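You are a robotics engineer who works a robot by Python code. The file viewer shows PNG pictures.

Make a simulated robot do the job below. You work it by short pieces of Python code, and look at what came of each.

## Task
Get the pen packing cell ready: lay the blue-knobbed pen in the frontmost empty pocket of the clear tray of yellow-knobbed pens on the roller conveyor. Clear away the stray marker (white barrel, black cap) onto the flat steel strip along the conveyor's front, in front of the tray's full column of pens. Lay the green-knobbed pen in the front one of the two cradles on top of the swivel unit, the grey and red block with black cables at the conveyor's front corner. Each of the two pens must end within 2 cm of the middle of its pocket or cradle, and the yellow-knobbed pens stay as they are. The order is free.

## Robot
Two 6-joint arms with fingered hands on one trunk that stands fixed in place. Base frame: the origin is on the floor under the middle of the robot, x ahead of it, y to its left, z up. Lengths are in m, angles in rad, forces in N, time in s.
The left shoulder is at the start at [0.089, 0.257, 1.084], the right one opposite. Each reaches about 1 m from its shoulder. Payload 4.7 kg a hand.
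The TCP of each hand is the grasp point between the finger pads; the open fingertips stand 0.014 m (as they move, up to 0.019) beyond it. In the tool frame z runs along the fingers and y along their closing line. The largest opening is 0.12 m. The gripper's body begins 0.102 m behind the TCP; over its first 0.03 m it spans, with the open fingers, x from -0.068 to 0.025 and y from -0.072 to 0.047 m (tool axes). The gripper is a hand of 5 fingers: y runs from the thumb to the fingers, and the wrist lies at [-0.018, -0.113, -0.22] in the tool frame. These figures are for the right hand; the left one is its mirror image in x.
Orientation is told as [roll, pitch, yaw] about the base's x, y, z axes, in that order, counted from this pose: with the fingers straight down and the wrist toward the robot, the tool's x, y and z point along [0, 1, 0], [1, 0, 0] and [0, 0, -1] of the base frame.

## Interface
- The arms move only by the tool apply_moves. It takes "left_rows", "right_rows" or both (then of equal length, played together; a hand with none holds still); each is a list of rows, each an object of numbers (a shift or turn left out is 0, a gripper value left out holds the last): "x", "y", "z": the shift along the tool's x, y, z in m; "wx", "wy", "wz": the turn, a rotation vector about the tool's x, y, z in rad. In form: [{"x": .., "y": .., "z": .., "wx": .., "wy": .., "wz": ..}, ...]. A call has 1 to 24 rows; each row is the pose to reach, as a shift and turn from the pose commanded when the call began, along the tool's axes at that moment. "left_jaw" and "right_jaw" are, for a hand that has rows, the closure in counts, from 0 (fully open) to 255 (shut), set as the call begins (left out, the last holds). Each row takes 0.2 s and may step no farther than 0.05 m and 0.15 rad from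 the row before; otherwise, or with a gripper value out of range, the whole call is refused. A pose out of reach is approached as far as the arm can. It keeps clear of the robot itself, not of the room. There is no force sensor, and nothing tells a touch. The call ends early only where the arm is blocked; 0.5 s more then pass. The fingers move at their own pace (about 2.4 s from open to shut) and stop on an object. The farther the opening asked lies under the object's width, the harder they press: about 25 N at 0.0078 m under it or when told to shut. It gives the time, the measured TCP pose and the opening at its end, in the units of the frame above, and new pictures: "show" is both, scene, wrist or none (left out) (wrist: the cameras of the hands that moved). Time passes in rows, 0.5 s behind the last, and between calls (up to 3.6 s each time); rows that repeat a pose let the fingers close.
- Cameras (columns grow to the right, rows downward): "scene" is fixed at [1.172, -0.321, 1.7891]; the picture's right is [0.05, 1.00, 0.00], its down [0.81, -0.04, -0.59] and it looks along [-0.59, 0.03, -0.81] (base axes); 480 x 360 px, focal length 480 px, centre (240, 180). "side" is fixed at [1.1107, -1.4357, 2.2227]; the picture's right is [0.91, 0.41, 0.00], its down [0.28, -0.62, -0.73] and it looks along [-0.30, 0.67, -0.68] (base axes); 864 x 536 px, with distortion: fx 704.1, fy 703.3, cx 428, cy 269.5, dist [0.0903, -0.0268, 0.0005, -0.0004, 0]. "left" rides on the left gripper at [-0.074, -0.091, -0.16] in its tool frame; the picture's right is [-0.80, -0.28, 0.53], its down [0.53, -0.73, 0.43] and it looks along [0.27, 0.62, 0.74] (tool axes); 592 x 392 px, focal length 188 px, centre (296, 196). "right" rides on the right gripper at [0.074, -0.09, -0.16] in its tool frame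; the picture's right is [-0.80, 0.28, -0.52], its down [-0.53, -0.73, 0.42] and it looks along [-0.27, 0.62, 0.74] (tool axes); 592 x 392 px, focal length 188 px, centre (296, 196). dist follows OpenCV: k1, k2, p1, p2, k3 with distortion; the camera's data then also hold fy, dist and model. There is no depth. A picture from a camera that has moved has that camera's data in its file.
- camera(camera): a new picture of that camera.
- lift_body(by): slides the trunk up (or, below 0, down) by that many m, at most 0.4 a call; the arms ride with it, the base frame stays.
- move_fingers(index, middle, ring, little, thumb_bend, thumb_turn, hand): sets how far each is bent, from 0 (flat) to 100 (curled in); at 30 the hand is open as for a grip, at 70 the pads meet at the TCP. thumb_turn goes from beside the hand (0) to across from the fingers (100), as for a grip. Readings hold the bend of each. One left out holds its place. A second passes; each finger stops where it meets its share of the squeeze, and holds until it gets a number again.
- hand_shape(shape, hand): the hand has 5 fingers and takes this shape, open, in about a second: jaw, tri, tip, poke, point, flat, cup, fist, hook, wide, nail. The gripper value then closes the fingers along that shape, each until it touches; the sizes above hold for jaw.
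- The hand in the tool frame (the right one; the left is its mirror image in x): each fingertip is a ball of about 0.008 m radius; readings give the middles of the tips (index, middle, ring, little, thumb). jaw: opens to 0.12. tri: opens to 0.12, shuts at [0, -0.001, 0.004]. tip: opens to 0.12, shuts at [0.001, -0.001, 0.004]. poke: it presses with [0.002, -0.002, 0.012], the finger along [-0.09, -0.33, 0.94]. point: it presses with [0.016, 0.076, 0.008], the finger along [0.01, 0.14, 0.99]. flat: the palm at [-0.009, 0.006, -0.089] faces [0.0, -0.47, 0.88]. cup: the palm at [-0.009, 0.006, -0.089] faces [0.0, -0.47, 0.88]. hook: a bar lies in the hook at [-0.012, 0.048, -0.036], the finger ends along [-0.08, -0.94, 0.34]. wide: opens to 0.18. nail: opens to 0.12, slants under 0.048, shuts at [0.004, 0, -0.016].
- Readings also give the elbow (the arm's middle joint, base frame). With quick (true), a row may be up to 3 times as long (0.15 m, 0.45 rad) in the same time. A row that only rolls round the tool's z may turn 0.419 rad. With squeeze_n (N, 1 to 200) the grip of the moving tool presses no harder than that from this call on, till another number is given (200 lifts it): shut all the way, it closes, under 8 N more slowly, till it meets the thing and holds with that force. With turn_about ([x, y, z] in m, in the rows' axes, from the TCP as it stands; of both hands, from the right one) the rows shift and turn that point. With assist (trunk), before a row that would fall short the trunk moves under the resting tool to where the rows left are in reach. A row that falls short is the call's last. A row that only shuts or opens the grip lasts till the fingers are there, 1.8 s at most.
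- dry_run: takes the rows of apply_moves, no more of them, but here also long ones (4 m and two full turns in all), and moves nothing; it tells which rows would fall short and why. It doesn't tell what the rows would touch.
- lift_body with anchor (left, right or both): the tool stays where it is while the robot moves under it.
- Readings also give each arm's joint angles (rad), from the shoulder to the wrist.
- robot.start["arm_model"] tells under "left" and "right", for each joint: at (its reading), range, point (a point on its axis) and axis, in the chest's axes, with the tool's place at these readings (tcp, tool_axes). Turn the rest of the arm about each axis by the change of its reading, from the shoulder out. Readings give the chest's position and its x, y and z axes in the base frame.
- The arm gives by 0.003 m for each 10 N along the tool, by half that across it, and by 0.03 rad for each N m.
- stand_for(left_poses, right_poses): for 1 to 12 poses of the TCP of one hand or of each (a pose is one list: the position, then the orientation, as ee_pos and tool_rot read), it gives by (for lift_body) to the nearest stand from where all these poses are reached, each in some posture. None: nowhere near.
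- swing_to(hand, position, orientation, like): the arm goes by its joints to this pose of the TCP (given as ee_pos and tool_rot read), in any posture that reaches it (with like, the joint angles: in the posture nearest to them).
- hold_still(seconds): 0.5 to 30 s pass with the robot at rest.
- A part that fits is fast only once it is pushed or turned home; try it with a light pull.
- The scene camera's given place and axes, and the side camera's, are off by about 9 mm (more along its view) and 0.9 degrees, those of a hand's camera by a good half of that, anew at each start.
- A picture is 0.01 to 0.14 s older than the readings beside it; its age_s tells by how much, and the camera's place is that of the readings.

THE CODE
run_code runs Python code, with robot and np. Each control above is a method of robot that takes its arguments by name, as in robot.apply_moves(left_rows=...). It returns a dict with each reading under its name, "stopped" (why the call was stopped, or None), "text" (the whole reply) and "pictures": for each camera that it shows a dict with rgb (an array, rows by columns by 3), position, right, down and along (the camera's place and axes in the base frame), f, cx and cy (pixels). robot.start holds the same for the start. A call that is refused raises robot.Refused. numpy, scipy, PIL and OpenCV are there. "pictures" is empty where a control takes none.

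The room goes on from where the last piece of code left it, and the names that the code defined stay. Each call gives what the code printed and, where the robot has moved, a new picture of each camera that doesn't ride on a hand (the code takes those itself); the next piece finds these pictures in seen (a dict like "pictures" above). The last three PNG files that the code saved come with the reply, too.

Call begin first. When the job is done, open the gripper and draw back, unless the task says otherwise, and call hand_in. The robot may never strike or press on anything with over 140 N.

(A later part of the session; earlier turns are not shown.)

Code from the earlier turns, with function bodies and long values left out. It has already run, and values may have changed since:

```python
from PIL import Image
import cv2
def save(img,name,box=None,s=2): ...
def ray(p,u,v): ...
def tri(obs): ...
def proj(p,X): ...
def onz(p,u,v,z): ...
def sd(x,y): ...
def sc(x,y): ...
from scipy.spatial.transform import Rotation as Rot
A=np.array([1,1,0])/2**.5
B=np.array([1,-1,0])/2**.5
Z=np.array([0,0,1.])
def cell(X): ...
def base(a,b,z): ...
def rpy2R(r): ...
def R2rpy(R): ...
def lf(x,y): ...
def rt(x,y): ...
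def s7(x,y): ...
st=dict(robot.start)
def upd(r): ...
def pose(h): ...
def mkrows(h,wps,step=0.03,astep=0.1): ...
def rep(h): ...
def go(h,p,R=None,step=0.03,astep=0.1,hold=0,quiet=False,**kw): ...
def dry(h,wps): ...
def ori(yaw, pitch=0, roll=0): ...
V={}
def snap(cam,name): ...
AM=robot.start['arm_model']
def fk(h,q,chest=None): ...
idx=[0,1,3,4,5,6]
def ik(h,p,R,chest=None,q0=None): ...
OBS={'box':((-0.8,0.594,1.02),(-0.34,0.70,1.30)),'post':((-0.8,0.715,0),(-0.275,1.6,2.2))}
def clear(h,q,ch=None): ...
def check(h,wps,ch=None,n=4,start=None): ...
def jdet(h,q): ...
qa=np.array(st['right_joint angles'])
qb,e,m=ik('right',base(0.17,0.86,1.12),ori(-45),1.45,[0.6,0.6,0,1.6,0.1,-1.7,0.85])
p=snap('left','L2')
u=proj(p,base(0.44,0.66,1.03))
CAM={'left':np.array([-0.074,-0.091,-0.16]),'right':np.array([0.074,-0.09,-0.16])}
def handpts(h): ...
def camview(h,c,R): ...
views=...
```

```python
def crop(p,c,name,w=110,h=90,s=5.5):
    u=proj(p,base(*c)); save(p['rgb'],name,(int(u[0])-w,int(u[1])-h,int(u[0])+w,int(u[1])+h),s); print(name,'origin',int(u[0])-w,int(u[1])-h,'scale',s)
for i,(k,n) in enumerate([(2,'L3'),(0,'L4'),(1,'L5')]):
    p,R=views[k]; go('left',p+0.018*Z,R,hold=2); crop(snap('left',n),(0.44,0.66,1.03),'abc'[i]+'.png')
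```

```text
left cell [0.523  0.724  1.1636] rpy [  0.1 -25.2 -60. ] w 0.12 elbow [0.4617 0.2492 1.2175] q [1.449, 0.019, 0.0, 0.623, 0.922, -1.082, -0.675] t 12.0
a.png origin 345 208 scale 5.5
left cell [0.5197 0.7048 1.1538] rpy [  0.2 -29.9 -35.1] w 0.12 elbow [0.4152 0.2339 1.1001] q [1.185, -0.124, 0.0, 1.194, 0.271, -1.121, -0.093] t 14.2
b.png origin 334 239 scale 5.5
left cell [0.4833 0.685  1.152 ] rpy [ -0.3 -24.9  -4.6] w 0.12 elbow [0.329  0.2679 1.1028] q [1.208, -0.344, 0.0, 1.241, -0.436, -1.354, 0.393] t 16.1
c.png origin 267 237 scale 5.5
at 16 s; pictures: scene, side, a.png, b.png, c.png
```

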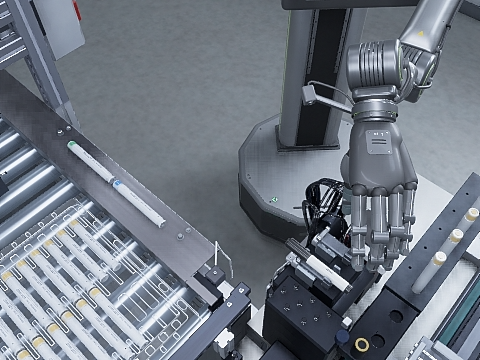

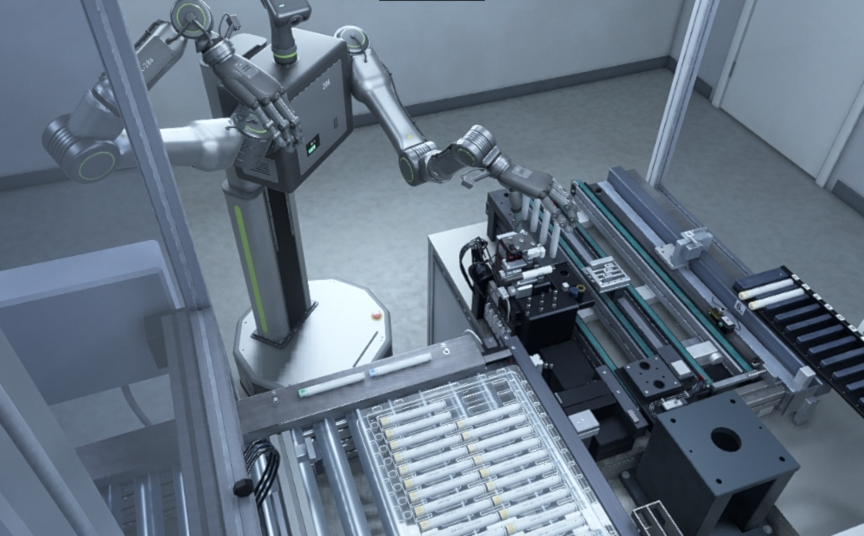

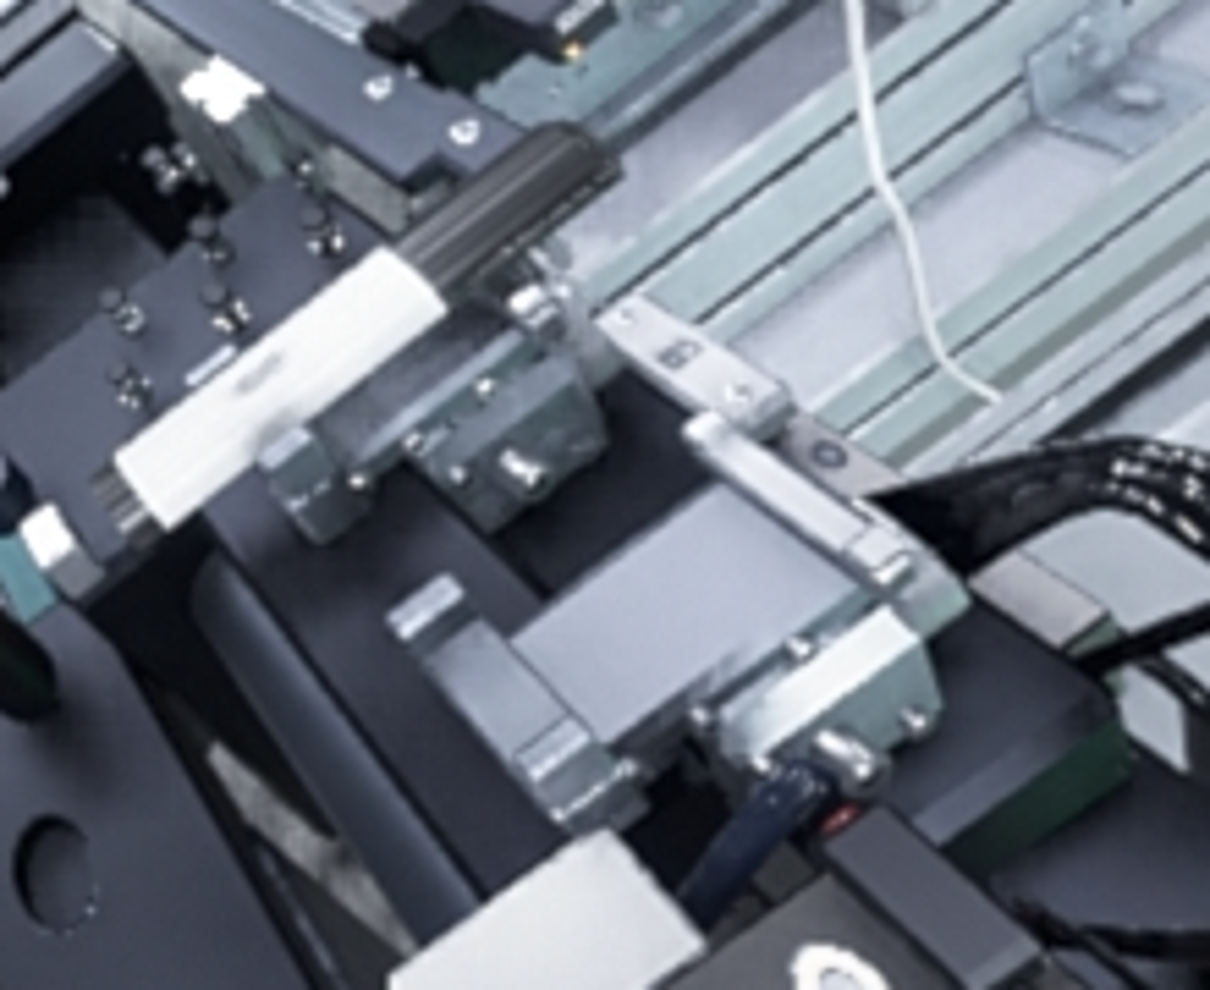

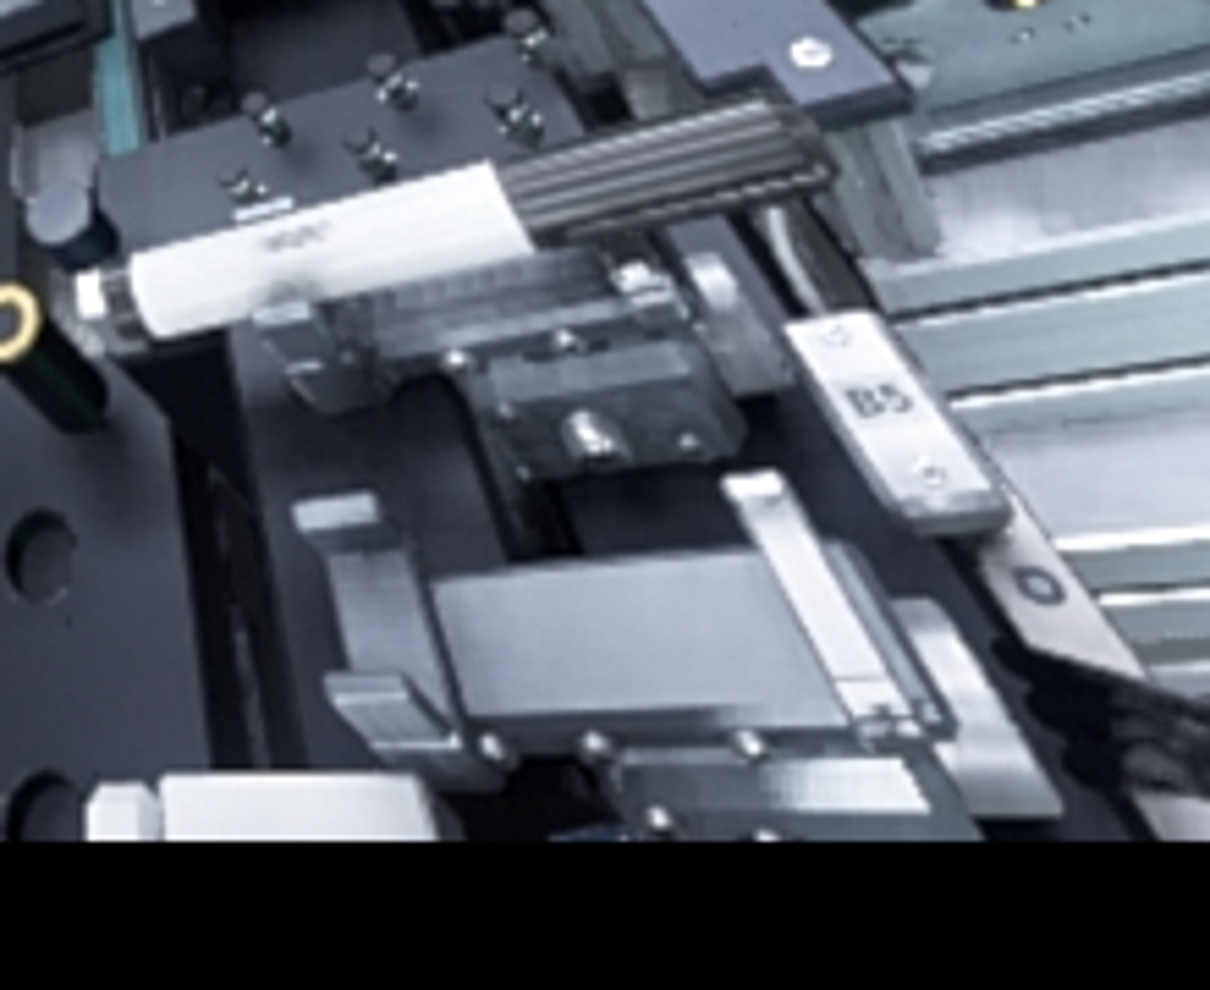

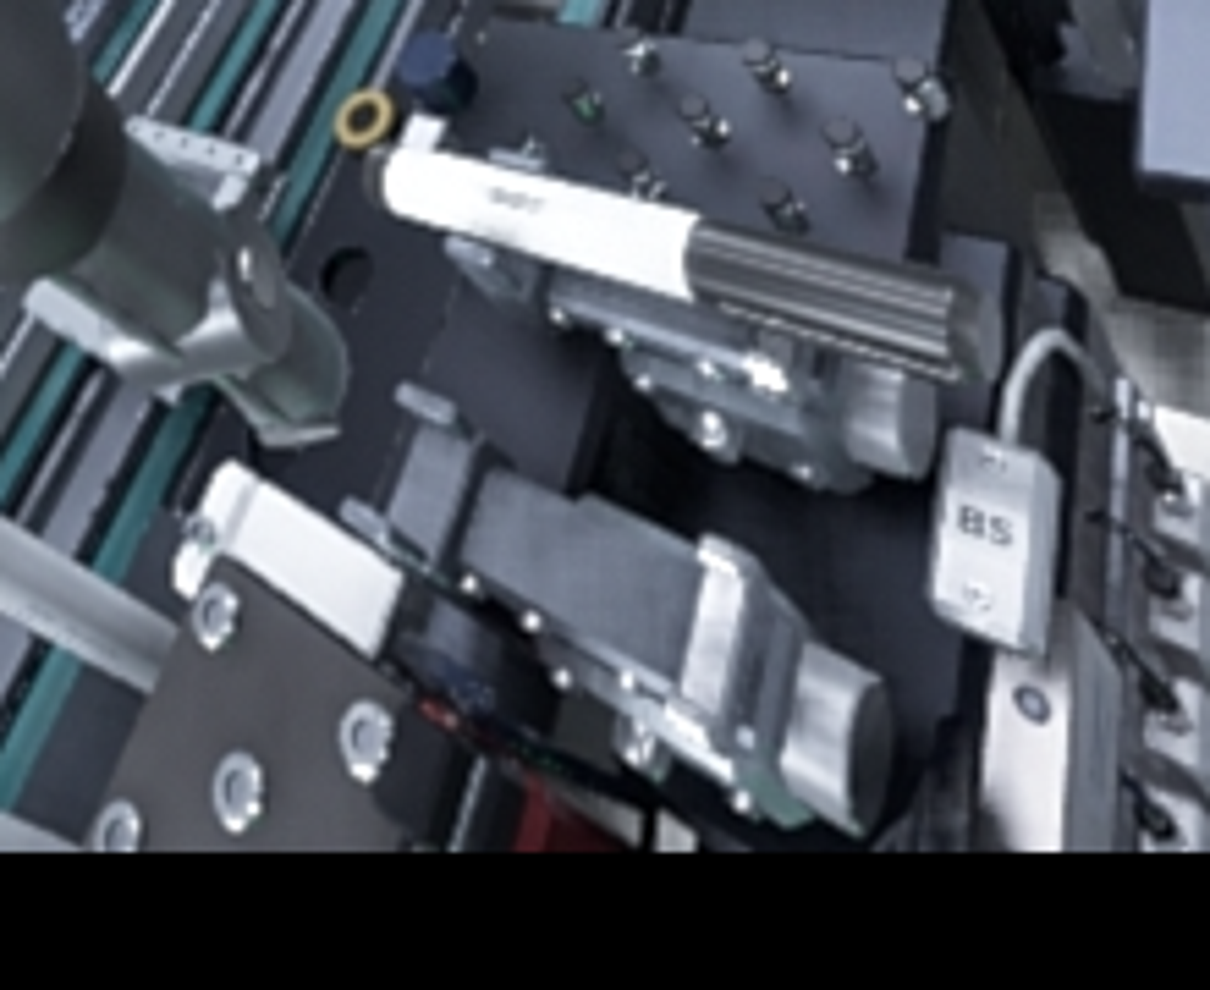

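```python
CR={'L2':(288,163,6),'L3':(345,208,5.5),'L4':(334,239,5.5),'L5':(267,237,5.5)}
PTS={}
def add(name,crs=CR,**kw):
    d=PTS.setdefault(name,{})
    for v,(x,y) in kw.items():
        ox,oy,s=crs[v]; d[v]=(ox+x/s,oy+y/s)
add('PR',L2=(427,547),L3=(424,606),L4=(336,511),L5=(427,402))
add('PF',L2=(440,663),L3=(553,759),L4=(355,690),L5=(365,518))
add('QR',L2=(703,525),L3=(705,428),L4=(752,484),L5=(722,550))
add('QF',L3=(888,566),L4=(885,725),L5=(690,718))
add('B5',L2=(795,422),L3=(677,355),L4=(880,402),L5=(985,526))
add('B5r',L3=(624,318),L4=(836,335),L5=(992,461))
add('B5f',L3=(738,391),L4=(931,472),L5=(976,598))
add('bring',L2=(849,521),L3=(828,455),L4=(1038,585),L5=(1032,702))
add('yring',L2=(154,353),L5=(364,119))
add('pb1',L2=(505,815),L5=(366,738))
add('pbc',L2=(420,920),L5=(238,790))
add('pb2',L2=(318,812),L5=(215,615))
add('railf',L2=(835,117),L3=(465,131),L4=(810,53))
add('railr',L2=(795,30),L3=(378,87))
add('led',L2=(1010,78),L3=(572,50))
add('rPF',L2=(403,410),L3=(285,447),L4=(283,315),L5=(470,250))
add('rPR',L2=(390,317),L3=(212,366),L4=(265,210),L5=(517,158))
add('rQF',L2=(668,382),L3=(530,302),L4=(640,280),L5=(765,370))
add('mtext',L2=(418,349),L3=(258,373),L4=(296,238),L5=(517,202))
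add('wblock_r',L2=(458,684),L3=(608,830),L4=(415,772),L5=(402,575))
for n,d in PTS.items():
    X,e=tri([(V[v],*uv) for v,uv in d.items()]);print(n,cell(X),e)
def ortho(p,z,a0,a1,b0,b1,res=0.0005):
    # picture: a grows to the left, b grows upward (as seen from the robot)
    aa,bb=np.meshgrid(np.arange(a1,a0,-res),np.arange(b1,b0,-res))
    X=aa[...,None]*A+bb[...,None]*B+z*Z-p['position']
    zc=X@p['along'];x=X@p['right']/zc;y=X@p['down']/zc
    if 'dist' in p:
        k=p['dist'];r2=x*x+y*y;s=1+k[0]*r2+k[1]*r2*r2
        x,y=x*s+2*k[2]*x*y+k[3]*(r2+2*x*x), y*s+k[2]*(r2+2*y*y)+2*k[3]*x*y
    u=p['cx']+p['f']*x-.5;v=p['cy']+p.get('fy',p['f'])*y-.5;u[zc<=0]=-10
    return cv2.remap(np.ascontiguousarray(p['rgb']),u.astype(np.float32),v.astype(np.float32),cv2.INTER_CUBIC)
def og(p,z,a0,a1,b0,b1,res=0.0003,g=0.02,label=''):
    im=ortho(p,z,a0,a1,b0,b1,res); ov=im.copy()
    for a in np.arange(np.ceil(a0/g)*g,a1,g):
        x=int(round((a1-a)/res)); cv2.line(ov,(x,0),(x,im.shape[0]),(255,0,0),1)
    for b in np.arange(np.ceil(b0/g)*g,b1,g):
        y=int(round((b1-b)/res)); cv2.line(ov,(0,y),(im.shape[1],y),(255,0,0),1)
    im=cv2.addWeighted(im,.7,ov,.3,0)
    for a in np.arange(np.ceil(a0/g)*g,a1,g): cv2.putText(im,'%.2f'%a,(int((a1-a)/res)-15,12),0,0.4,(255,255,0),1)
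    for b in np.arange(np.ceil(b0/g)*g,b1,g): cv2.putText(im,'%.2f'%b,(0,int((b1-b)/res)+4),0,0.4,(255,255,0),1)
    cv2.putText(im,label,(40,im.shape[0]-8),0,0.6,(0,255,0),2)
    return im
def sheet(ims,name,n=2):
    while len(ims)%n: ims=ims+[ims[0]*0]
    Image.fromarray(np.vstack([np.hstack(ims[i:i+n]) for i in range(0,len(ims),n)])).save(name)
sheet([og(V[v],1.035,0.34,0.56,0.58,0.74,label=v) for v in('L2','L3','L4','L5')],'a.png')
```

```text
PR [0.4786 0.661  1.0366] [0.0011, 0.0003, 0.0012, 0.0001]
PF [0.4799 0.6347 1.041 ] [0.0024, 0.0007, 0.0024, 0.0005]
QR [0.4195 0.6601 1.0296] [0.0016, 0.0011, 0.0012, 0.0003]
QF [0.4203 0.6335 1.0267] [0.0011, 0.0011, 0.0014]
B5 [0.3946 0.6931 0.9808] [0.0021, 0.0006, 0.0013, 0.0007]
B5r [0.3948 0.7039 0.9824] [0.0005, 0.0006, 0.0004]
B5f [0.3951 0.679  0.9842] [0.0005, 0.0007, 0.0003]
bring [0.3894 0.6707 0.9642] [0.0022, 0.001, 0.0015, 0.0006]
yring [0.5763 0.7496 0.9806] [0.0006, 0.0006]
pb1 [0.4708 0.6046 1.031 ] [0.0002, 0.0002]
pbc [0.4924 0.5845 1.0308] [0.0001, 0.0001]
pb2 [0.5133 0.6051 1.0305] [0.0002, 0.0002]
railf [0.3547 0.8013 0.9334] [0.0015, 0.0016, 0.0017]
railr [0.3547 0.839  0.9305] [0.0013, 0.0013]
led [0.3088 0.8014 0.932 ] [0.0012, 0.0012]
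rPF [0.4779 0.6937 1.0417] [0.001, 0.0003, 0.0011, 0.0002]
rPR [0.4778 0.7205 1.0371] [0.001, 0.0008, 0.0009, 0.0001]
rQF [0.4188 0.6932 1.0296] [0.0017, 0.0004, 0.0013, 0.0009]
mtext [0.4714 0.7084 1.0419] [0.0009, 0.0006, 0.0011, 0.0009]
wblock_r [0.4803 0.6312 1.0218] [0.002, 0.0011, 0.0017, 0.0003]
at 16 s; pictures: a.png
```

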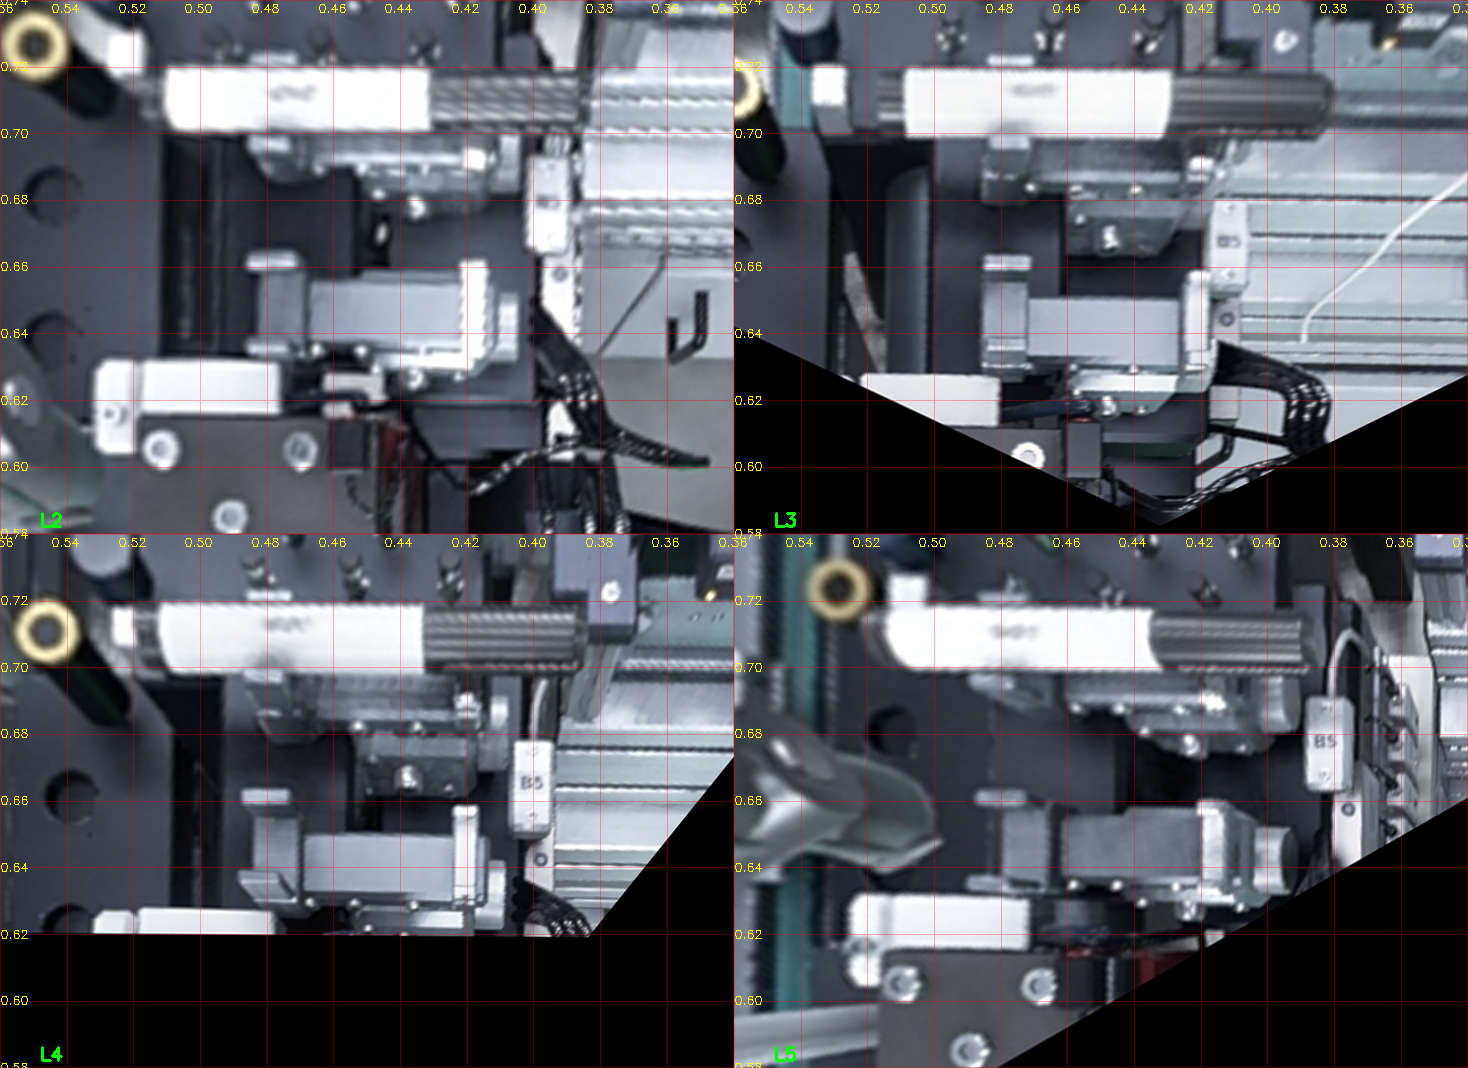

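```python
upd(robot.lift_body(by=0.195)); print(st['chest position'])
check('left',[(base(0.62,0.42,1.33),ori(-10,-25))],n=2)
go('left',base(0.62,0.42,1.33),ori(-10,-25))
qa=np.array(st['right_joint angles'])
qb,e,m=ik('right',base(0.17,0.86,1.14),ori(-45),None,[0.6,0.6,0,1.6,0.1,-1.7,0.85])
def seg(q1,q2,n=12):
    c=9;dev=0;p1=fk('right',q1)[0];p2=fk('right',q2)[0];zmax=0;zl=9;body=9
    for s in np.linspace(0,1,n):
        q=q1+(q2-q1)*s;p,R,pts=fk('right',q);c=min(c,*clear('right',q).values())
        t=np.clip((p-p1)@(p2-p1)/((p2-p1)@(p2-p1)),0,1);dev=max(dev,np.linalg.norm(p-p1-t*(p2-p1)));zmax=max(zmax,pts[5][2],p[2]);zl=min(zl,p[2]);body=min(body,p[0])
    return c,dev,min(p1[2],p2[2])-zl,zmax,body
rng=np.random.default_rng(0);res=[]
for i in range(150):
    q=qa+(qb-qa)*rng.uniform(.3,.9)+rng.normal(0,1,7)*np.array([.5,.4,0,.25,.3,.15,.2])
    rg=np.array(AM['right']['range']);q=np.clip(q,rg[:,0]+.1,rg[:,1]-.1);q[2]=0
    s1=seg(qa,q,8);s2=seg(q,qb,8)
    if max(s1[1],s2[1])<.17 and max(s1[2],s2[2])<.03 and min(s1[4],s2[4])>0.28: res.append((min(s1[0],s2[0]),q,s1,s2))
res.sort(key=lambda x:-x[0])
for c,q,s1,s2 in res[:6]:
    p,R,_=fk('right',q);print(c,np.round(q,2),np.round(cell(p),2),np.round(np.degrees(R2rpy(R))),np.round(s1,2),np.round(s2,2),round(jdet('right',q),3))
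```

```text
[0.0036, -0.0037, 1.4448]
[0.552 0.552 1.338] [ 0.98 -0.2   0.    1.71 -0.25 -1.57  0.14] e 0.0 m 0.2 [0.38 0.21 1.22] 
[0.62 0.42 1.33] [ 0.85  0.11  0.    2.01  0.11 -1.73  0.16] e 0.0 m 0.27 [0.48 0.11 1.19] 
left cell [0.6165 0.4195 1.3315] rpy [  0.2 -25.1 -10.1] w 0.12 elbow [0.4845 0.1113 1.1866] q [0.845, 0.11, 0.0, 2.035, 0.106, -1.745, 0.155] t 22.8
0.031 [ 1.64  1.38  0.    1.88  1.14 -1.86  0.66] [0.03 0.65 1.85] [  6. -49.  -6.] [0.03 0.03 0.   1.91 0.29] [0.04 0.14 0.   1.91 0.48] -0.025
0.029 [ 1.57  1.42  0.    1.71  1.47 -1.64  0.74] [0.06 0.64 1.85] [ 24. -41.  -1.] [0.03 0.02 0.   1.92 0.29] [0.03 0.14 0.   1.92 0.49] -0.028
0.028 [ 1.7   1.12  0.    1.44  0.05 -1.76  0.65] [-0.04  0.86  1.92] [ 44. -43. -78.] [0.03 0.01 0.   1.95 0.29] [0.12 0.13 0.   1.95 0.58] -0.048
0.026 [ 1.29  0.17  0.    1.67  0.31 -1.68  0.74] [0.53 0.58 1.54] [ 31. -24.  -7.] [0.03 0.16 0.   1.85 0.29] [0.18 0.06 0.   1.66 0.73] -0.062
0.026 [ 1.52  1.42  0.    1.57  0.74 -1.91  1.02] [-0.06  0.82  1.84] [ 44. -26. -62.] [0.03 0.01 0.   1.92 0.29] [0.03 0.11 0.   1.92 0.54] -0.029
0.023 [ 1.59  1.21  0.    1.69  0.82 -1.91  0.88] [0.07 0.75 1.84] [ 34. -36. -37.] [0.02 0.03 0.   1.92 0.29] [0.08 0.11 0.   1.92 0.58] -0.037
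at 23 s; pictures: scene, side
```

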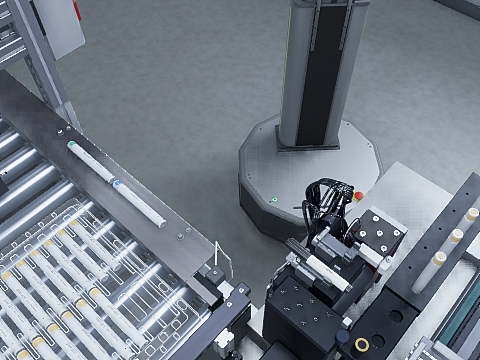

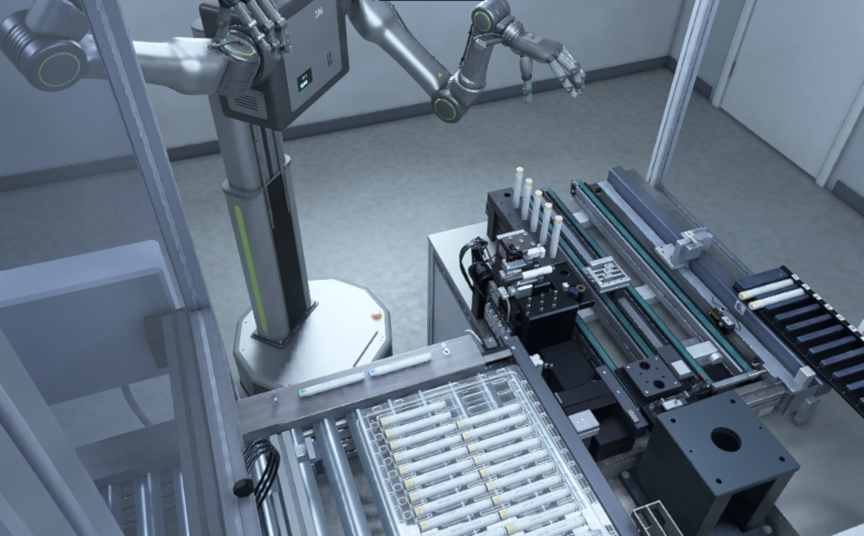

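```python
import time
def rotm(ax,t):
    K=np.array([[0,-ax[2],ax[1]],[ax[2],0,-ax[0]],[-ax[1],ax[0],0]]);return np.eye(3)+np.sin(t)*K+(1-np.cos(t))*K@K
M3=np.array([A,B,Z])
def clear(h,q,ch=None):
    p,R,pts=fk(h,q,ch); s=np.linspace(0,1,10)[:,None]
    C=np.vstack([a+(b-a)*s for a,b in((pts[1],pts[3]),(pts[3],pts[5]),(pts[5],p))])@M3.T
    return {n:round(float(np.linalg.norm(C-np.clip(C,lo,hi),axis=1).min()-0.06),3) for n,(lo,hi) in OBS.items()}
for q in ([0.4,1.9,0,2.2,1.8,-1.5,0.9],[0.0,1.6,0,2.3,1.2,-1.6,1.1],[-0.2,1.2,0,2.3,0.7,-1.6,1.1],[-0.1,0.9,0,2.3,0.4,-1.7,1.0],[0.1,0.6,0,2.2,0.2,-1.8,0.9],[0.3,0.5,0,2.0,0.1,-1.8,0.9]):
    q=np.array(q);p,R,pts=fk('right',q);print(q,np.round(cell(p),2),np.round(np.degrees(R2rpy(R))),'elb',np.round(cell(pts[3]),2),'wr',np.round(cell(pts[5]),2),clear('right',q),round(jdet('right',q),3),np.round(seg(qa,q),2),np.round(seg(q,qb),2))
```

```text
[ 0.4  1.9  0.   2.2  1.8 -1.5  0.9] [-0.05  0.62  1.4 ] [ -2.  18. -12.] elb [-0.4   0.55  1.6 ] wr [-0.08  0.6   1.65] {'box': 0.228, 'post': 0.088} -0.001 [0.09 0.03 0.   1.85 0.29] [0.01 0.1  0.   1.65 0.41]
[ 0.   1.6  0.   2.3  1.2 -1.6  1.1] [-0.11  0.66  1.21] [-13.  17. -27.] elb [-0.42  0.56  1.46] wr [-0.09  0.61  1.45] {'box': 0.098, 'post': 0.069} -0.009 [0.06 0.08 0.   1.85 0.29] [-0.04  0.08  0.    1.45  0.39]
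[-0.2  1.2  0.   2.3  0.7 -1.6  1.1] [-0.12  0.66  1.07] [ -9.  11. -33.] elb [-0.44  0.5   1.29] wr [-0.12  0.59  1.31] {'box': 0.004, 'post': 0.103} -0.019 [-0.01  0.13  0.    1.85  0.29] [-0.01  0.06  0.    1.36  0.38]
[-0.1  0.9  0.   2.3  0.4 -1.7  1. ] [-0.06  0.67  1.05] [ -5.   3. -35.] elb [-0.38  0.47  1.18] wr [-0.08  0.57  1.27] {'box': 0.045, 'post': 0.14} -0.024 [-0.04  0.14  0.    1.85  0.29] [0.03 0.04 0.   1.36 0.43]
[ 0.1  0.6  0.   2.2  0.2 -1.8  0.9] [0.04 0.68 1.04] [  2.   2. -39.] elb [-0.25  0.46  1.1 ] wr [0.01 0.58 1.26] {'box': 0.098, 'post': 0.181} -0.032 [0.   0.15 0.   1.85 0.29] [0.1  0.02 0.   1.36 0.51]
[ 0.3  0.5  0.   2.   0.1 -1.8  0.9] [0.12 0.73 1.06] [  5.   1. -43.] elb [-0.16  0.49  1.1 ] wr [0.08 0.62 1.28] {'box': 0.145, 'post': 0.19} -0.044 [0.01 0.16 0.   1.85 0.29] [0.14 0.01 0.   1.36 0.6 ]
at 23 s; pictures: none, as the robot has not moved
```

```python
OBS['conv']=((-1.5,0.73,0),(0.4,1.6,0.98))
W=[qa]+[np.array(q) for q in ([0.1,2.2,0,2.3,1.7,-1.3,1.0],[-0.55,1.7,0,2.35,1.1,-1.3,1.2],[-0.55,0.85,0,2.4,0.4,-1.3,1.0],[0.0,0.5,0,2.35,0.1,-1.5,0.9])]+[qb]
for q1,q2 in zip(W,W[1:]):
    print('seg',np.round(seg(q1,q2),2))
    for s in (.25,.5,.75,1):
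        q=q1+(q2-q1)*s;p,R,pts=fk('right',q);print('   ',np.round(p,2),np.round(cell(p),2),np.round(np.degrees(R2rpy(R))),'elb',np.round(cell(pts[3]),2),'wr',np.round(pts[5],2),clear('right',q),round(jdet('right',q),3))
```

```text
seg [0.13 0.04 0.   1.85 0.29]
    [ 0.34 -0.44  1.58] [-0.07  0.55  1.58] [-2.  5. -8.] elb [-0.43  0.47  1.66] wr [ 0.25 -0.43  1.81] {'box': 0.291, 'post': 0.18, 'conv': 0.564} 0.006
    [ 0.37 -0.46  1.51] [-0.06  0.59  1.51] [ -6.   9. -14.] elb [-0.41  0.47  1.68] wr [ 0.3  -0.43  1.75] {'box': 0.291, 'post': 0.159, 'conv': 0.492} 0.007
    [ 0.39 -0.48  1.44] [-0.07  0.61  1.44] [-12.  14. -19.] elb [-0.39  0.48  1.69] wr [ 0.34 -0.44  1.68] {'box': 0.247, 'post': 0.144, 'conv': 0.418} 0.007
    [ 0.38 -0.5   1.37] [-0.09  0.63  1.37] [-17.  19. -22.] elb [-0.37  0.5   1.7 ] wr [ 0.36 -0.45  1.61] {'box': 0.201, 'post': 0.131, 'conv': 0.345} 0.007
seg [0.06 0.03 0.   1.61 0.25]
    [ 0.37 -0.53  1.3 ] [-0.11  0.63  1.3 ] [-17.  22. -24.] elb [-0.38  0.53  1.65] wr [ 0.37 -0.47  1.54] {'box': 0.168, 'post': 0.1, 'conv': 0.272} 0.004
    [ 0.34 -0.54  1.22] [-0.14  0.63  1.22] [-17.  26. -26.] elb [-0.4   0.54  1.6 ] wr [ 0.35 -0.5   1.47] {'box': 0.137, 'post': 0.085, 'conv': 0.206} 0.001
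    [ 0.3  -0.56  1.16] [-0.18  0.61  1.16] [-17.  28. -29.] elb [-0.42  0.54  1.54] wr [ 0.33 -0.51  1.4 ] {'box': 0.1, 'post': 0.084, 'conv': 0.156} -0.002
    [ 0.25 -0.56  1.1 ] [-0.22  0.57  1.1 ] [-18.  31. -34.] elb [-0.45  0.52  1.5 ] wr [ 0.28 -0.53  1.34] {'box': 0.059, 'post': 0.093, 'conv': 0.137} -0.005
seg [0.03 0.02 0.   1.34 0.25]
    [ 0.25 -0.54  1.05] [-0.21  0.56  1.05] [-10.  27. -29.] elb [-0.48  0.49  1.42] wr [ 0.26 -0.52  1.3 ] {'box': 0.03, 'post': 0.109, 'conv': 0.124} -0.01
    [ 0.26 -0.52  1.02] [-0.18  0.55  1.02] [ -4.  21. -26.] elb [-0.5   0.45  1.34] wr [ 0.24 -0.51  1.26] {'box': 0.044, 'post': 0.129, 'conv': 0.123} -0.014
    [ 0.27 -0.49  0.99] [-0.15  0.54  0.99] [  1.  16. -26.] elb [-0.5   0.39  1.27] wr [ 0.22 -0.49  1.23] {'box': 0.079, 'post': 0.154, 'conv': 0.131} -0.018
    [ 0.28 -0.46  0.96] [-0.13  0.53  0.96] [  4.  10. -28.] elb [-0.48  0.33  1.2 ] wr [ 0.2  -0.46  1.2 ] {'box': 0.122, 'post': 0.18, 'conv': 0.143} -0.02
seg [0.05 0.02 0.   1.25 0.28]
    [ 0.35 -0.45  0.98] [-0.07  0.57  0.98] [  7.   3. -29.] elb [-0.44  0.35  1.16] wr [ 0.24 -0.44  1.2 ] {'box': 0.124, 'post': 0.192, 'conv': 0.103} -0.022
    [ 0.41 -0.44  1.  ] [-0.01  0.6   1.  ] [  9.  -3. -30.] elb [-0.38  0.37  1.12] wr [ 0.28 -0.42  1.21] {'box': 0.129, 'post': 0.212, 'conv': 0.071} -0.023
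    [ 0.47 -0.42  1.04] [0.04 0.63 1.04] [ 12.  -8. -31.] elb [-0.32  0.39  1.09] wr [ 0.32 -0.4   1.23] {'box': 0.135, 'post': 0.219, 'conv': 0.054} -0.025
    [ 0.53 -0.39  1.07] [0.1  0.65 1.07] [ 15. -12. -33.] elb [-0.26  0.41  1.07] wr [ 0.36 -0.37  1.25] {'box': 0.144, 'post': 0.229, 'conv': 0.062} -0.026
seg [0.03 0.03 0.   1.36 0.53]
    [ 0.59 -0.42  1.07] [0.12 0.72 1.07] [ 11. -10. -35.] elb [-0.21  0.46  1.09] wr [ 0.44 -0.38  1.26] {'box': 0.126, 'post': 0.198, 'conv': 0.032} -0.036
    [ 0.64 -0.45  1.08] [0.14 0.77 1.08] [  7.  -7. -38.] elb [-0.16  0.51  1.11] wr [ 0.51 -0.4   1.28] {'box': 0.136, 'post': 0.176, 'conv': 0.042} -0.046
    [ 0.69 -0.47  1.11] [0.16 0.82 1.11] [  3.  -4. -41.] elb [-0.12  0.55  1.15] wr [ 0.58 -0.41  1.32] {'box': 0.166, 'post': 0.169, 'conv': 0.066} -0.056
    [ 0.73 -0.49  1.14] [0.17 0.86 1.14] [  0.  -0. -45.] elb [-0.07  0.58  1.19] wr [ 0.64 -0.42  1.36] {'box': 0.204, 'post': 0.18, 'conv': 0.1} -0.063
at 23 s; pictures: none, as the robot has not moved
```

```python
def fkv(h,Q):
    m=AM[h];n=len(Q);R=np.tile(np.eye(3),(n,1,1));t=np.zeros((n,3));pts=[]
    for i in range(7):
        p=np.array(m['point'][i]);pts.append(R@p+t);ax=np.array(m['axis'][i])
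        if np.linalg.norm(ax)<.5: continue
        Ri=Rot.from_rotvec(np.outer(Q[:,i]-m['at'][i],ax/np.linalg.norm(ax))).as_matrix()
        t=t+np.einsum('nij,nj->ni',R,p-Ri@p);R=R@Ri
    c=np.array(st['chest position'])
    return R@np.array(m['tcp'])+t+c,[p+c for p in pts]
rg=np.array(AM['right']['range'])
def score(W):
    Q=np.vstack([a+(b-a)*np.linspace(0,1,9)[:,None] for a,b in zip(W,W[1:])]);p,pts=fkv('right',Q);s=np.linspace(0,1,8)[:,None,None]
    C=np.vstack([a+(b-a)*s for a,b in((pts[1],pts[3]),(pts[3],pts[5]),(pts[5],p))])@M3.T
    d=[np.linalg.norm(C-np.clip(C,lo,hi),axis=2).min(0)-0.06 for lo,hi in OBS.values()]
    d.append(p[:,0]-0.17)
    d=np.concatenate(d); return -np.log(np.exp(-d*100).sum())/100,d.min()
W=[qa]+[np.array(q) for q in ([0.1,2.2,0,2.3,1.7,-1.3,1.0],[-0.55,1.7,0,2.35,1.1,-1.3,1.2],[-0.55,0.85,0,2.4,0.4,-1.3,1.0],[0.0,0.5,0,2.35,0.1,-1.5,0.9])]+[qb]
best=score(W)
for it in range(2500):
    W2=[w.copy() for w in W];k=rng.integers(1,5);W2[k]=np.clip(W2[k]+rng.normal(0,.06,7)*np.array([1,1,0,1,1,1,0]),rg[:,0]+.15,rg[:,1]-.15);W2[k][2]=0
    s=score(W2)
    if s[0]>best[0]+2e-4:W,best=W2,s
print(best)
for q1,q2 in zip(W,W[1:]):
    print('seg',np.round(q2,2),np.round(seg(q1,q2),2))
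    for s in (.5,1):
        q=q1+(q2-q1)*s;p,R,pts=fk('right',q);print('   ',np.round(p,2),np.round(cell(p),2),np.round(np.degrees(R2rpy(R))),'elb',np.round(cell(pts[3]),2),'wr',np.round(pts[5],2),clear('right',q),round(jdet('right',q),3))
```

```text
(np.float64(0.03296064588224335), np.float64(0.03849791616050929))
seg [ 0.1  2.2  0.   2.3  1.7 -1.3  1. ] [0.13 0.04 0.   1.85 0.29]
    [ 0.37 -0.46  1.51] [-0.06  0.59  1.51] [ -6.   9. -14.] elb [-0.41  0.47  1.68] wr [ 0.3  -0.43  1.75] {'box': 0.291, 'post': 0.159, 'conv': 0.492} 0.007
    [ 0.38 -0.5   1.37] [-0.09  0.63  1.37] [-17.  19. -22.] elb [-0.37  0.5   1.7 ] wr [ 0.36 -0.45  1.61] {'box': 0.201, 'post': 0.131, 'conv': 0.345} 0.007
seg [-0.78  2.42  0.    2.36  1.25 -0.62  1.2 ] [0.09 0.03 0.   1.61 0.3 ]
    [ 0.37 -0.52  1.26] [-0.11  0.63  1.26] [-19.  24. -20.] elb [-0.31  0.52  1.71] wr [ 0.37 -0.46  1.5 ] {'box': 0.172, 'post': 0.116, 'conv': 0.237} 0.008
    [ 0.3  -0.51  1.15] [-0.15  0.57  1.15] [-14.  36. -11.] elb [-0.24  0.57  1.69] wr [ 0.34 -0.48  1.39] {'box': 0.133, 'post': 0.088, 'conv': 0.175} 0.007
seg [-0.55  0.85  0.    2.4   0.4  -1.3   1.  ] [0.04 0.04 0.   1.39 0.28]
    [ 0.28 -0.53  1.06] [-0.18  0.57  1.06] [ -4.  20. -13.] elb [-0.47  0.5   1.48] wr [ 0.25 -0.53  1.31] {'box': 0.043, 'post': 0.115, 'conv': 0.12} -0.006
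    [ 0.28 -0.46  0.96] [-0.13  0.53  0.96] [  4.  10. -28.] elb [-0.48  0.33  1.2 ] wr [ 0.2  -0.46  1.2 ] {'box': 0.122, 'post': 0.18, 'conv': 0.143} -0.02
seg [ 0.29  0.39  0.    2.36  0.32 -1.45  0.9 ] [0.09 0.05 0.   1.33 0.28]
    [ 0.48 -0.37  1.05] [0.08 0.6  1.05] [ 20.  -5. -25.] elb [-0.33  0.4   1.1 ] wr [ 0.32 -0.4   1.24] {'box': 0.126, 'post': 0.213, 'conv': 0.087} -0.024
    [ 0.62 -0.25  1.21] [0.26 0.61 1.21] [ 36. -19. -22.] elb [-0.13  0.46  1.08] wr [ 0.41 -0.32  1.33] {'box': 0.187, 'post': 0.232, 'conv': 0.199} -0.026
seg [ 0.65  0.57  0.    1.58  0.1  -1.78  0.78] [0.1  0.03 0.   1.36 0.62]
    [ 0.7  -0.36  1.15] [0.24 0.75 1.15] [ 17.  -9. -31.] elb [-0.1   0.53  1.13] wr [ 0.54 -0.36  1.34] {'box': 0.188, 'post': 0.196, 'conv': 0.114} -0.046
    [ 0.73 -0.49  1.14] [0.17 0.86 1.14] [  0.  -0. -45.] elb [-0.07  0.58  1.19] wr [ 0.64 -0.42  1.36] {'box': 0.204, 'post': 0.18, 'conv': 0.1} -0.063
at 23 s; pictures: none, as the robot has not moved
```

```python
for it in range(4000):
    W2=[w.copy() for w in W]
    for k in rng.choice([1,2,3,4],2,replace=False):
        W2[k]=np.clip(W2[k]+rng.normal(0,rng.choice([.05,.15]),7)*np.array([1,1,0,1,1,1,0]),rg[:,0]+.1,rg[:,1]-.1);W2[k][2]=0
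    s=score(W2)
    if s[0]>best[0]+1e-4:W,best=W2,s
print(best)
for q1,q2 in zip(W,W[1:]):
    print('seg',np.round(q2,2),np.round(seg(q1,q2),2))
    for s in (.5,1):
        q=q1+(q2-q1)*s;p,R,pts=fk('right',q);print('   ',np.round(p,2),np.round(cell(p),2),np.round(np.degrees(R2rpy(R))),'elb',np.round(cell(pts[3]),2),'wr',np.round(pts[5],2),clear('right',q),round(jdet('right',q),3))
def swing(h,q):
    p,R,_=fk(h,q); r=upd(robot.swing_to(hand=h,position=[float(x) for x in p],orientation=[float(x) for x in R2rpy(R)],like=[float(x) for x in q])); rep(h); return r
```

```text
(np.float64(0.04594352957572298), np.float64(0.052573010161729605))
seg [ 0.45  2.13  0.    2.37  1.72 -1.19  1.  ] [0.16 0.02 0.   1.85 0.29]
    [ 0.38 -0.42  1.55] [-0.03  0.57  1.55] [-2.  0. -7.] elb [-0.42  0.48  1.66] wr [ 0.26 -0.42  1.77] {'box': 0.29, 'post': 0.175, 'conv': 0.533} 0.005
    [ 0.42 -0.43  1.45] [-0.01  0.6   1.45] [-5.  2. -7.] elb [-0.4   0.49  1.68] wr [ 0.31 -0.41  1.67] {'box': 0.294, 'post': 0.157, 'conv': 0.428} 0.005
seg [-0.61  2.47  0.    2.41  1.11 -0.77  1.2 ] [0.12 0.03 0.   1.67 0.35]
    [ 0.42 -0.49  1.33] [-0.05  0.64  1.33] [-17.  11. -10.] elb [-0.33  0.5   1.73] wr [ 0.35 -0.43  1.56] {'box': 0.229, 'post': 0.143, 'conv': 0.303} 0.007
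    [ 0.35 -0.52  1.21] [-0.12  0.62  1.21] [-25.  27.  -5.] elb [-0.23  0.55  1.72] wr [ 0.35 -0.45  1.44] {'box': 0.157, 'post': 0.115, 'conv': 0.192} 0.008
seg [-0.69  0.21  0.    2.41  0.04 -0.88  1.  ] [0.04 0.06 0.   1.44 0.31]
    [ 0.31 -0.47  1.04] [-0.11  0.55  1.04] [  9.   5. -10.] elb [-0.51  0.44  1.37] wr [ 0.21 -0.51  1.26] {'box': 0.052, 'post': 0.155, 'conv': 0.126} -0.009
    [ 0.31 -0.34  0.96] [-0.02  0.46  0.96] [ 32.  -3. -46.] elb [-0.37  0.1   1.11] wr [ 0.14 -0.34  1.13] {'box': 0.257, 'post': 0.299, 'conv': 0.206} -0.018
seg [ 1.04  0.39  0.    2.27  0.79 -1.41  0.9 ] [0.14 0.16 0.   1.6  0.31]
    [ 0.6  -0.2   1.21] [0.29 0.57 1.21] [ 54. -19. -23.] elb [-0.15  0.4   1.05] wr [ 0.4  -0.32  1.28] {'box': 0.213, 'post': 0.278, 'conv': 0.221} -0.025
    [ 0.6  -0.04  1.58] [0.39 0.45 1.58] [ 45. -46.  10.] elb [0.09 0.58 1.29] wr [ 0.45 -0.24  1.6 ] {'box': 0.314, 'post': 0.315, 'conv': 0.281} -0.03
seg [ 0.65  0.57  0.    1.58  0.1  -1.78  0.78] [0.1  0.11 0.   1.6  0.6 ]
    [ 0.77 -0.24  1.37] [0.37 0.71 1.37] [ 30. -19. -18.] elb [0.01 0.59 1.23] wr [ 0.57 -0.31  1.51] {'box': 0.266, 'post': 0.249, 'conv': 0.228} -0.049
    [ 0.73 -0.49  1.14] [0.17 0.86 1.14] [  0.  -0. -45.] elb [-0.07  0.58  1.19] wr [ 0.64 -0.42  1.36] {'box': 0.204, 'post': 0.18, 'conv': 0.1} -0.063
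at 23 s; pictures: none, as the robot has not moved
```

```python
W[3]=np.array([-0.69,0.35,0,2.4,0.1,-0.95,1.0]);W[4]=np.array([0.29,0.39,0,2.3,0.32,-1.45,0.9])
print(score(W),[np.round(seg(a,b),2) for a,b in zip(W,W[1:])])
for k in (1,2):
    try: swing('right',W[k])
    except robot.Refused as e: print('refused',e);break
```

```text
(np.float64(0.04230057513725675), np.float64(0.04502127215779335)) [array([0.16, 0.02, 0.  , 1.85, 0.29]), array([0.12, 0.03, 0.  , 1.67, 0.35]), array([0.04, 0.05, 0.  , 1.44, 0.3 ]), array([0.1 , 0.05, 0.  , 1.32, 0.3 ]), array([0.1 , 0.03, 0.  , 1.36, 0.63])]
right cell [-0.0044  0.5961  1.4493] rpy [-4.4  1.9 -6.4] w 0.1198 elbow [-0.4016  0.4832  1.6782] q [0.463, 2.129, 0.0, 2.377, 1.733, -1.197, 1.004] t 26.5
right cell [-0.1232  0.6191  1.206 ] rpy [-25.2  26.6  -5.2] w 0.1198 elbow [-0.2427  0.5429  1.7249] q [-0.586, 2.447, 0.0, 2.428, 1.115, -0.789, 1.192] t 30.6
at 31 s; pictures: scene, side
```

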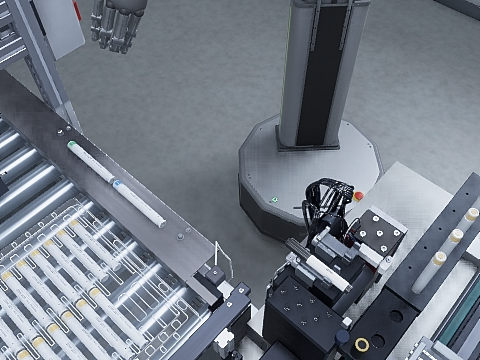

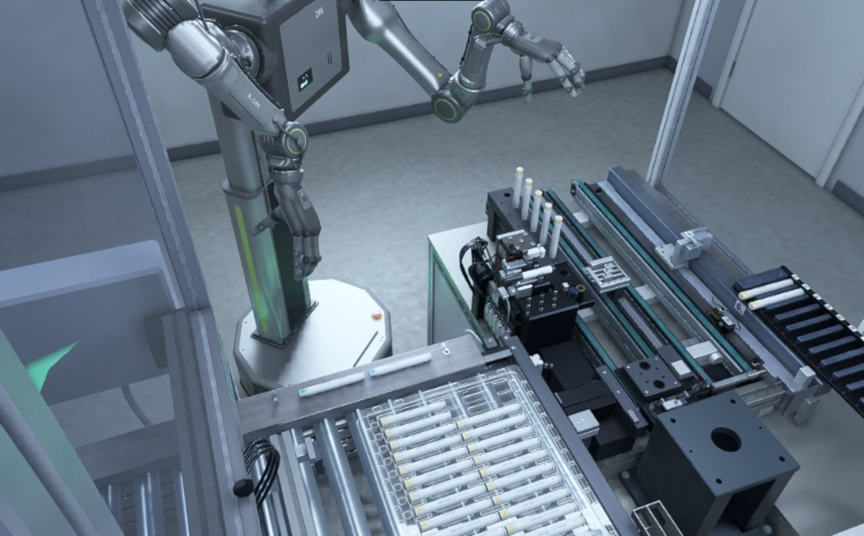

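```python
for k in (3,4,5):
    try:
        r=swing('right',W[k])
        if r['stopped']: break
        if k==3: save(robot.camera(camera='side')['pictures']['side']['rgb'],'b.png',s=1)
    except robot.Refused as e: print('refused',e);break
p=snap('right','R1'); save(p['rgb'],'a.png',s=2.5)
```

```text
refused it found no way there; nothing moved
at 31 s; pictures: scene, side, a.png
```

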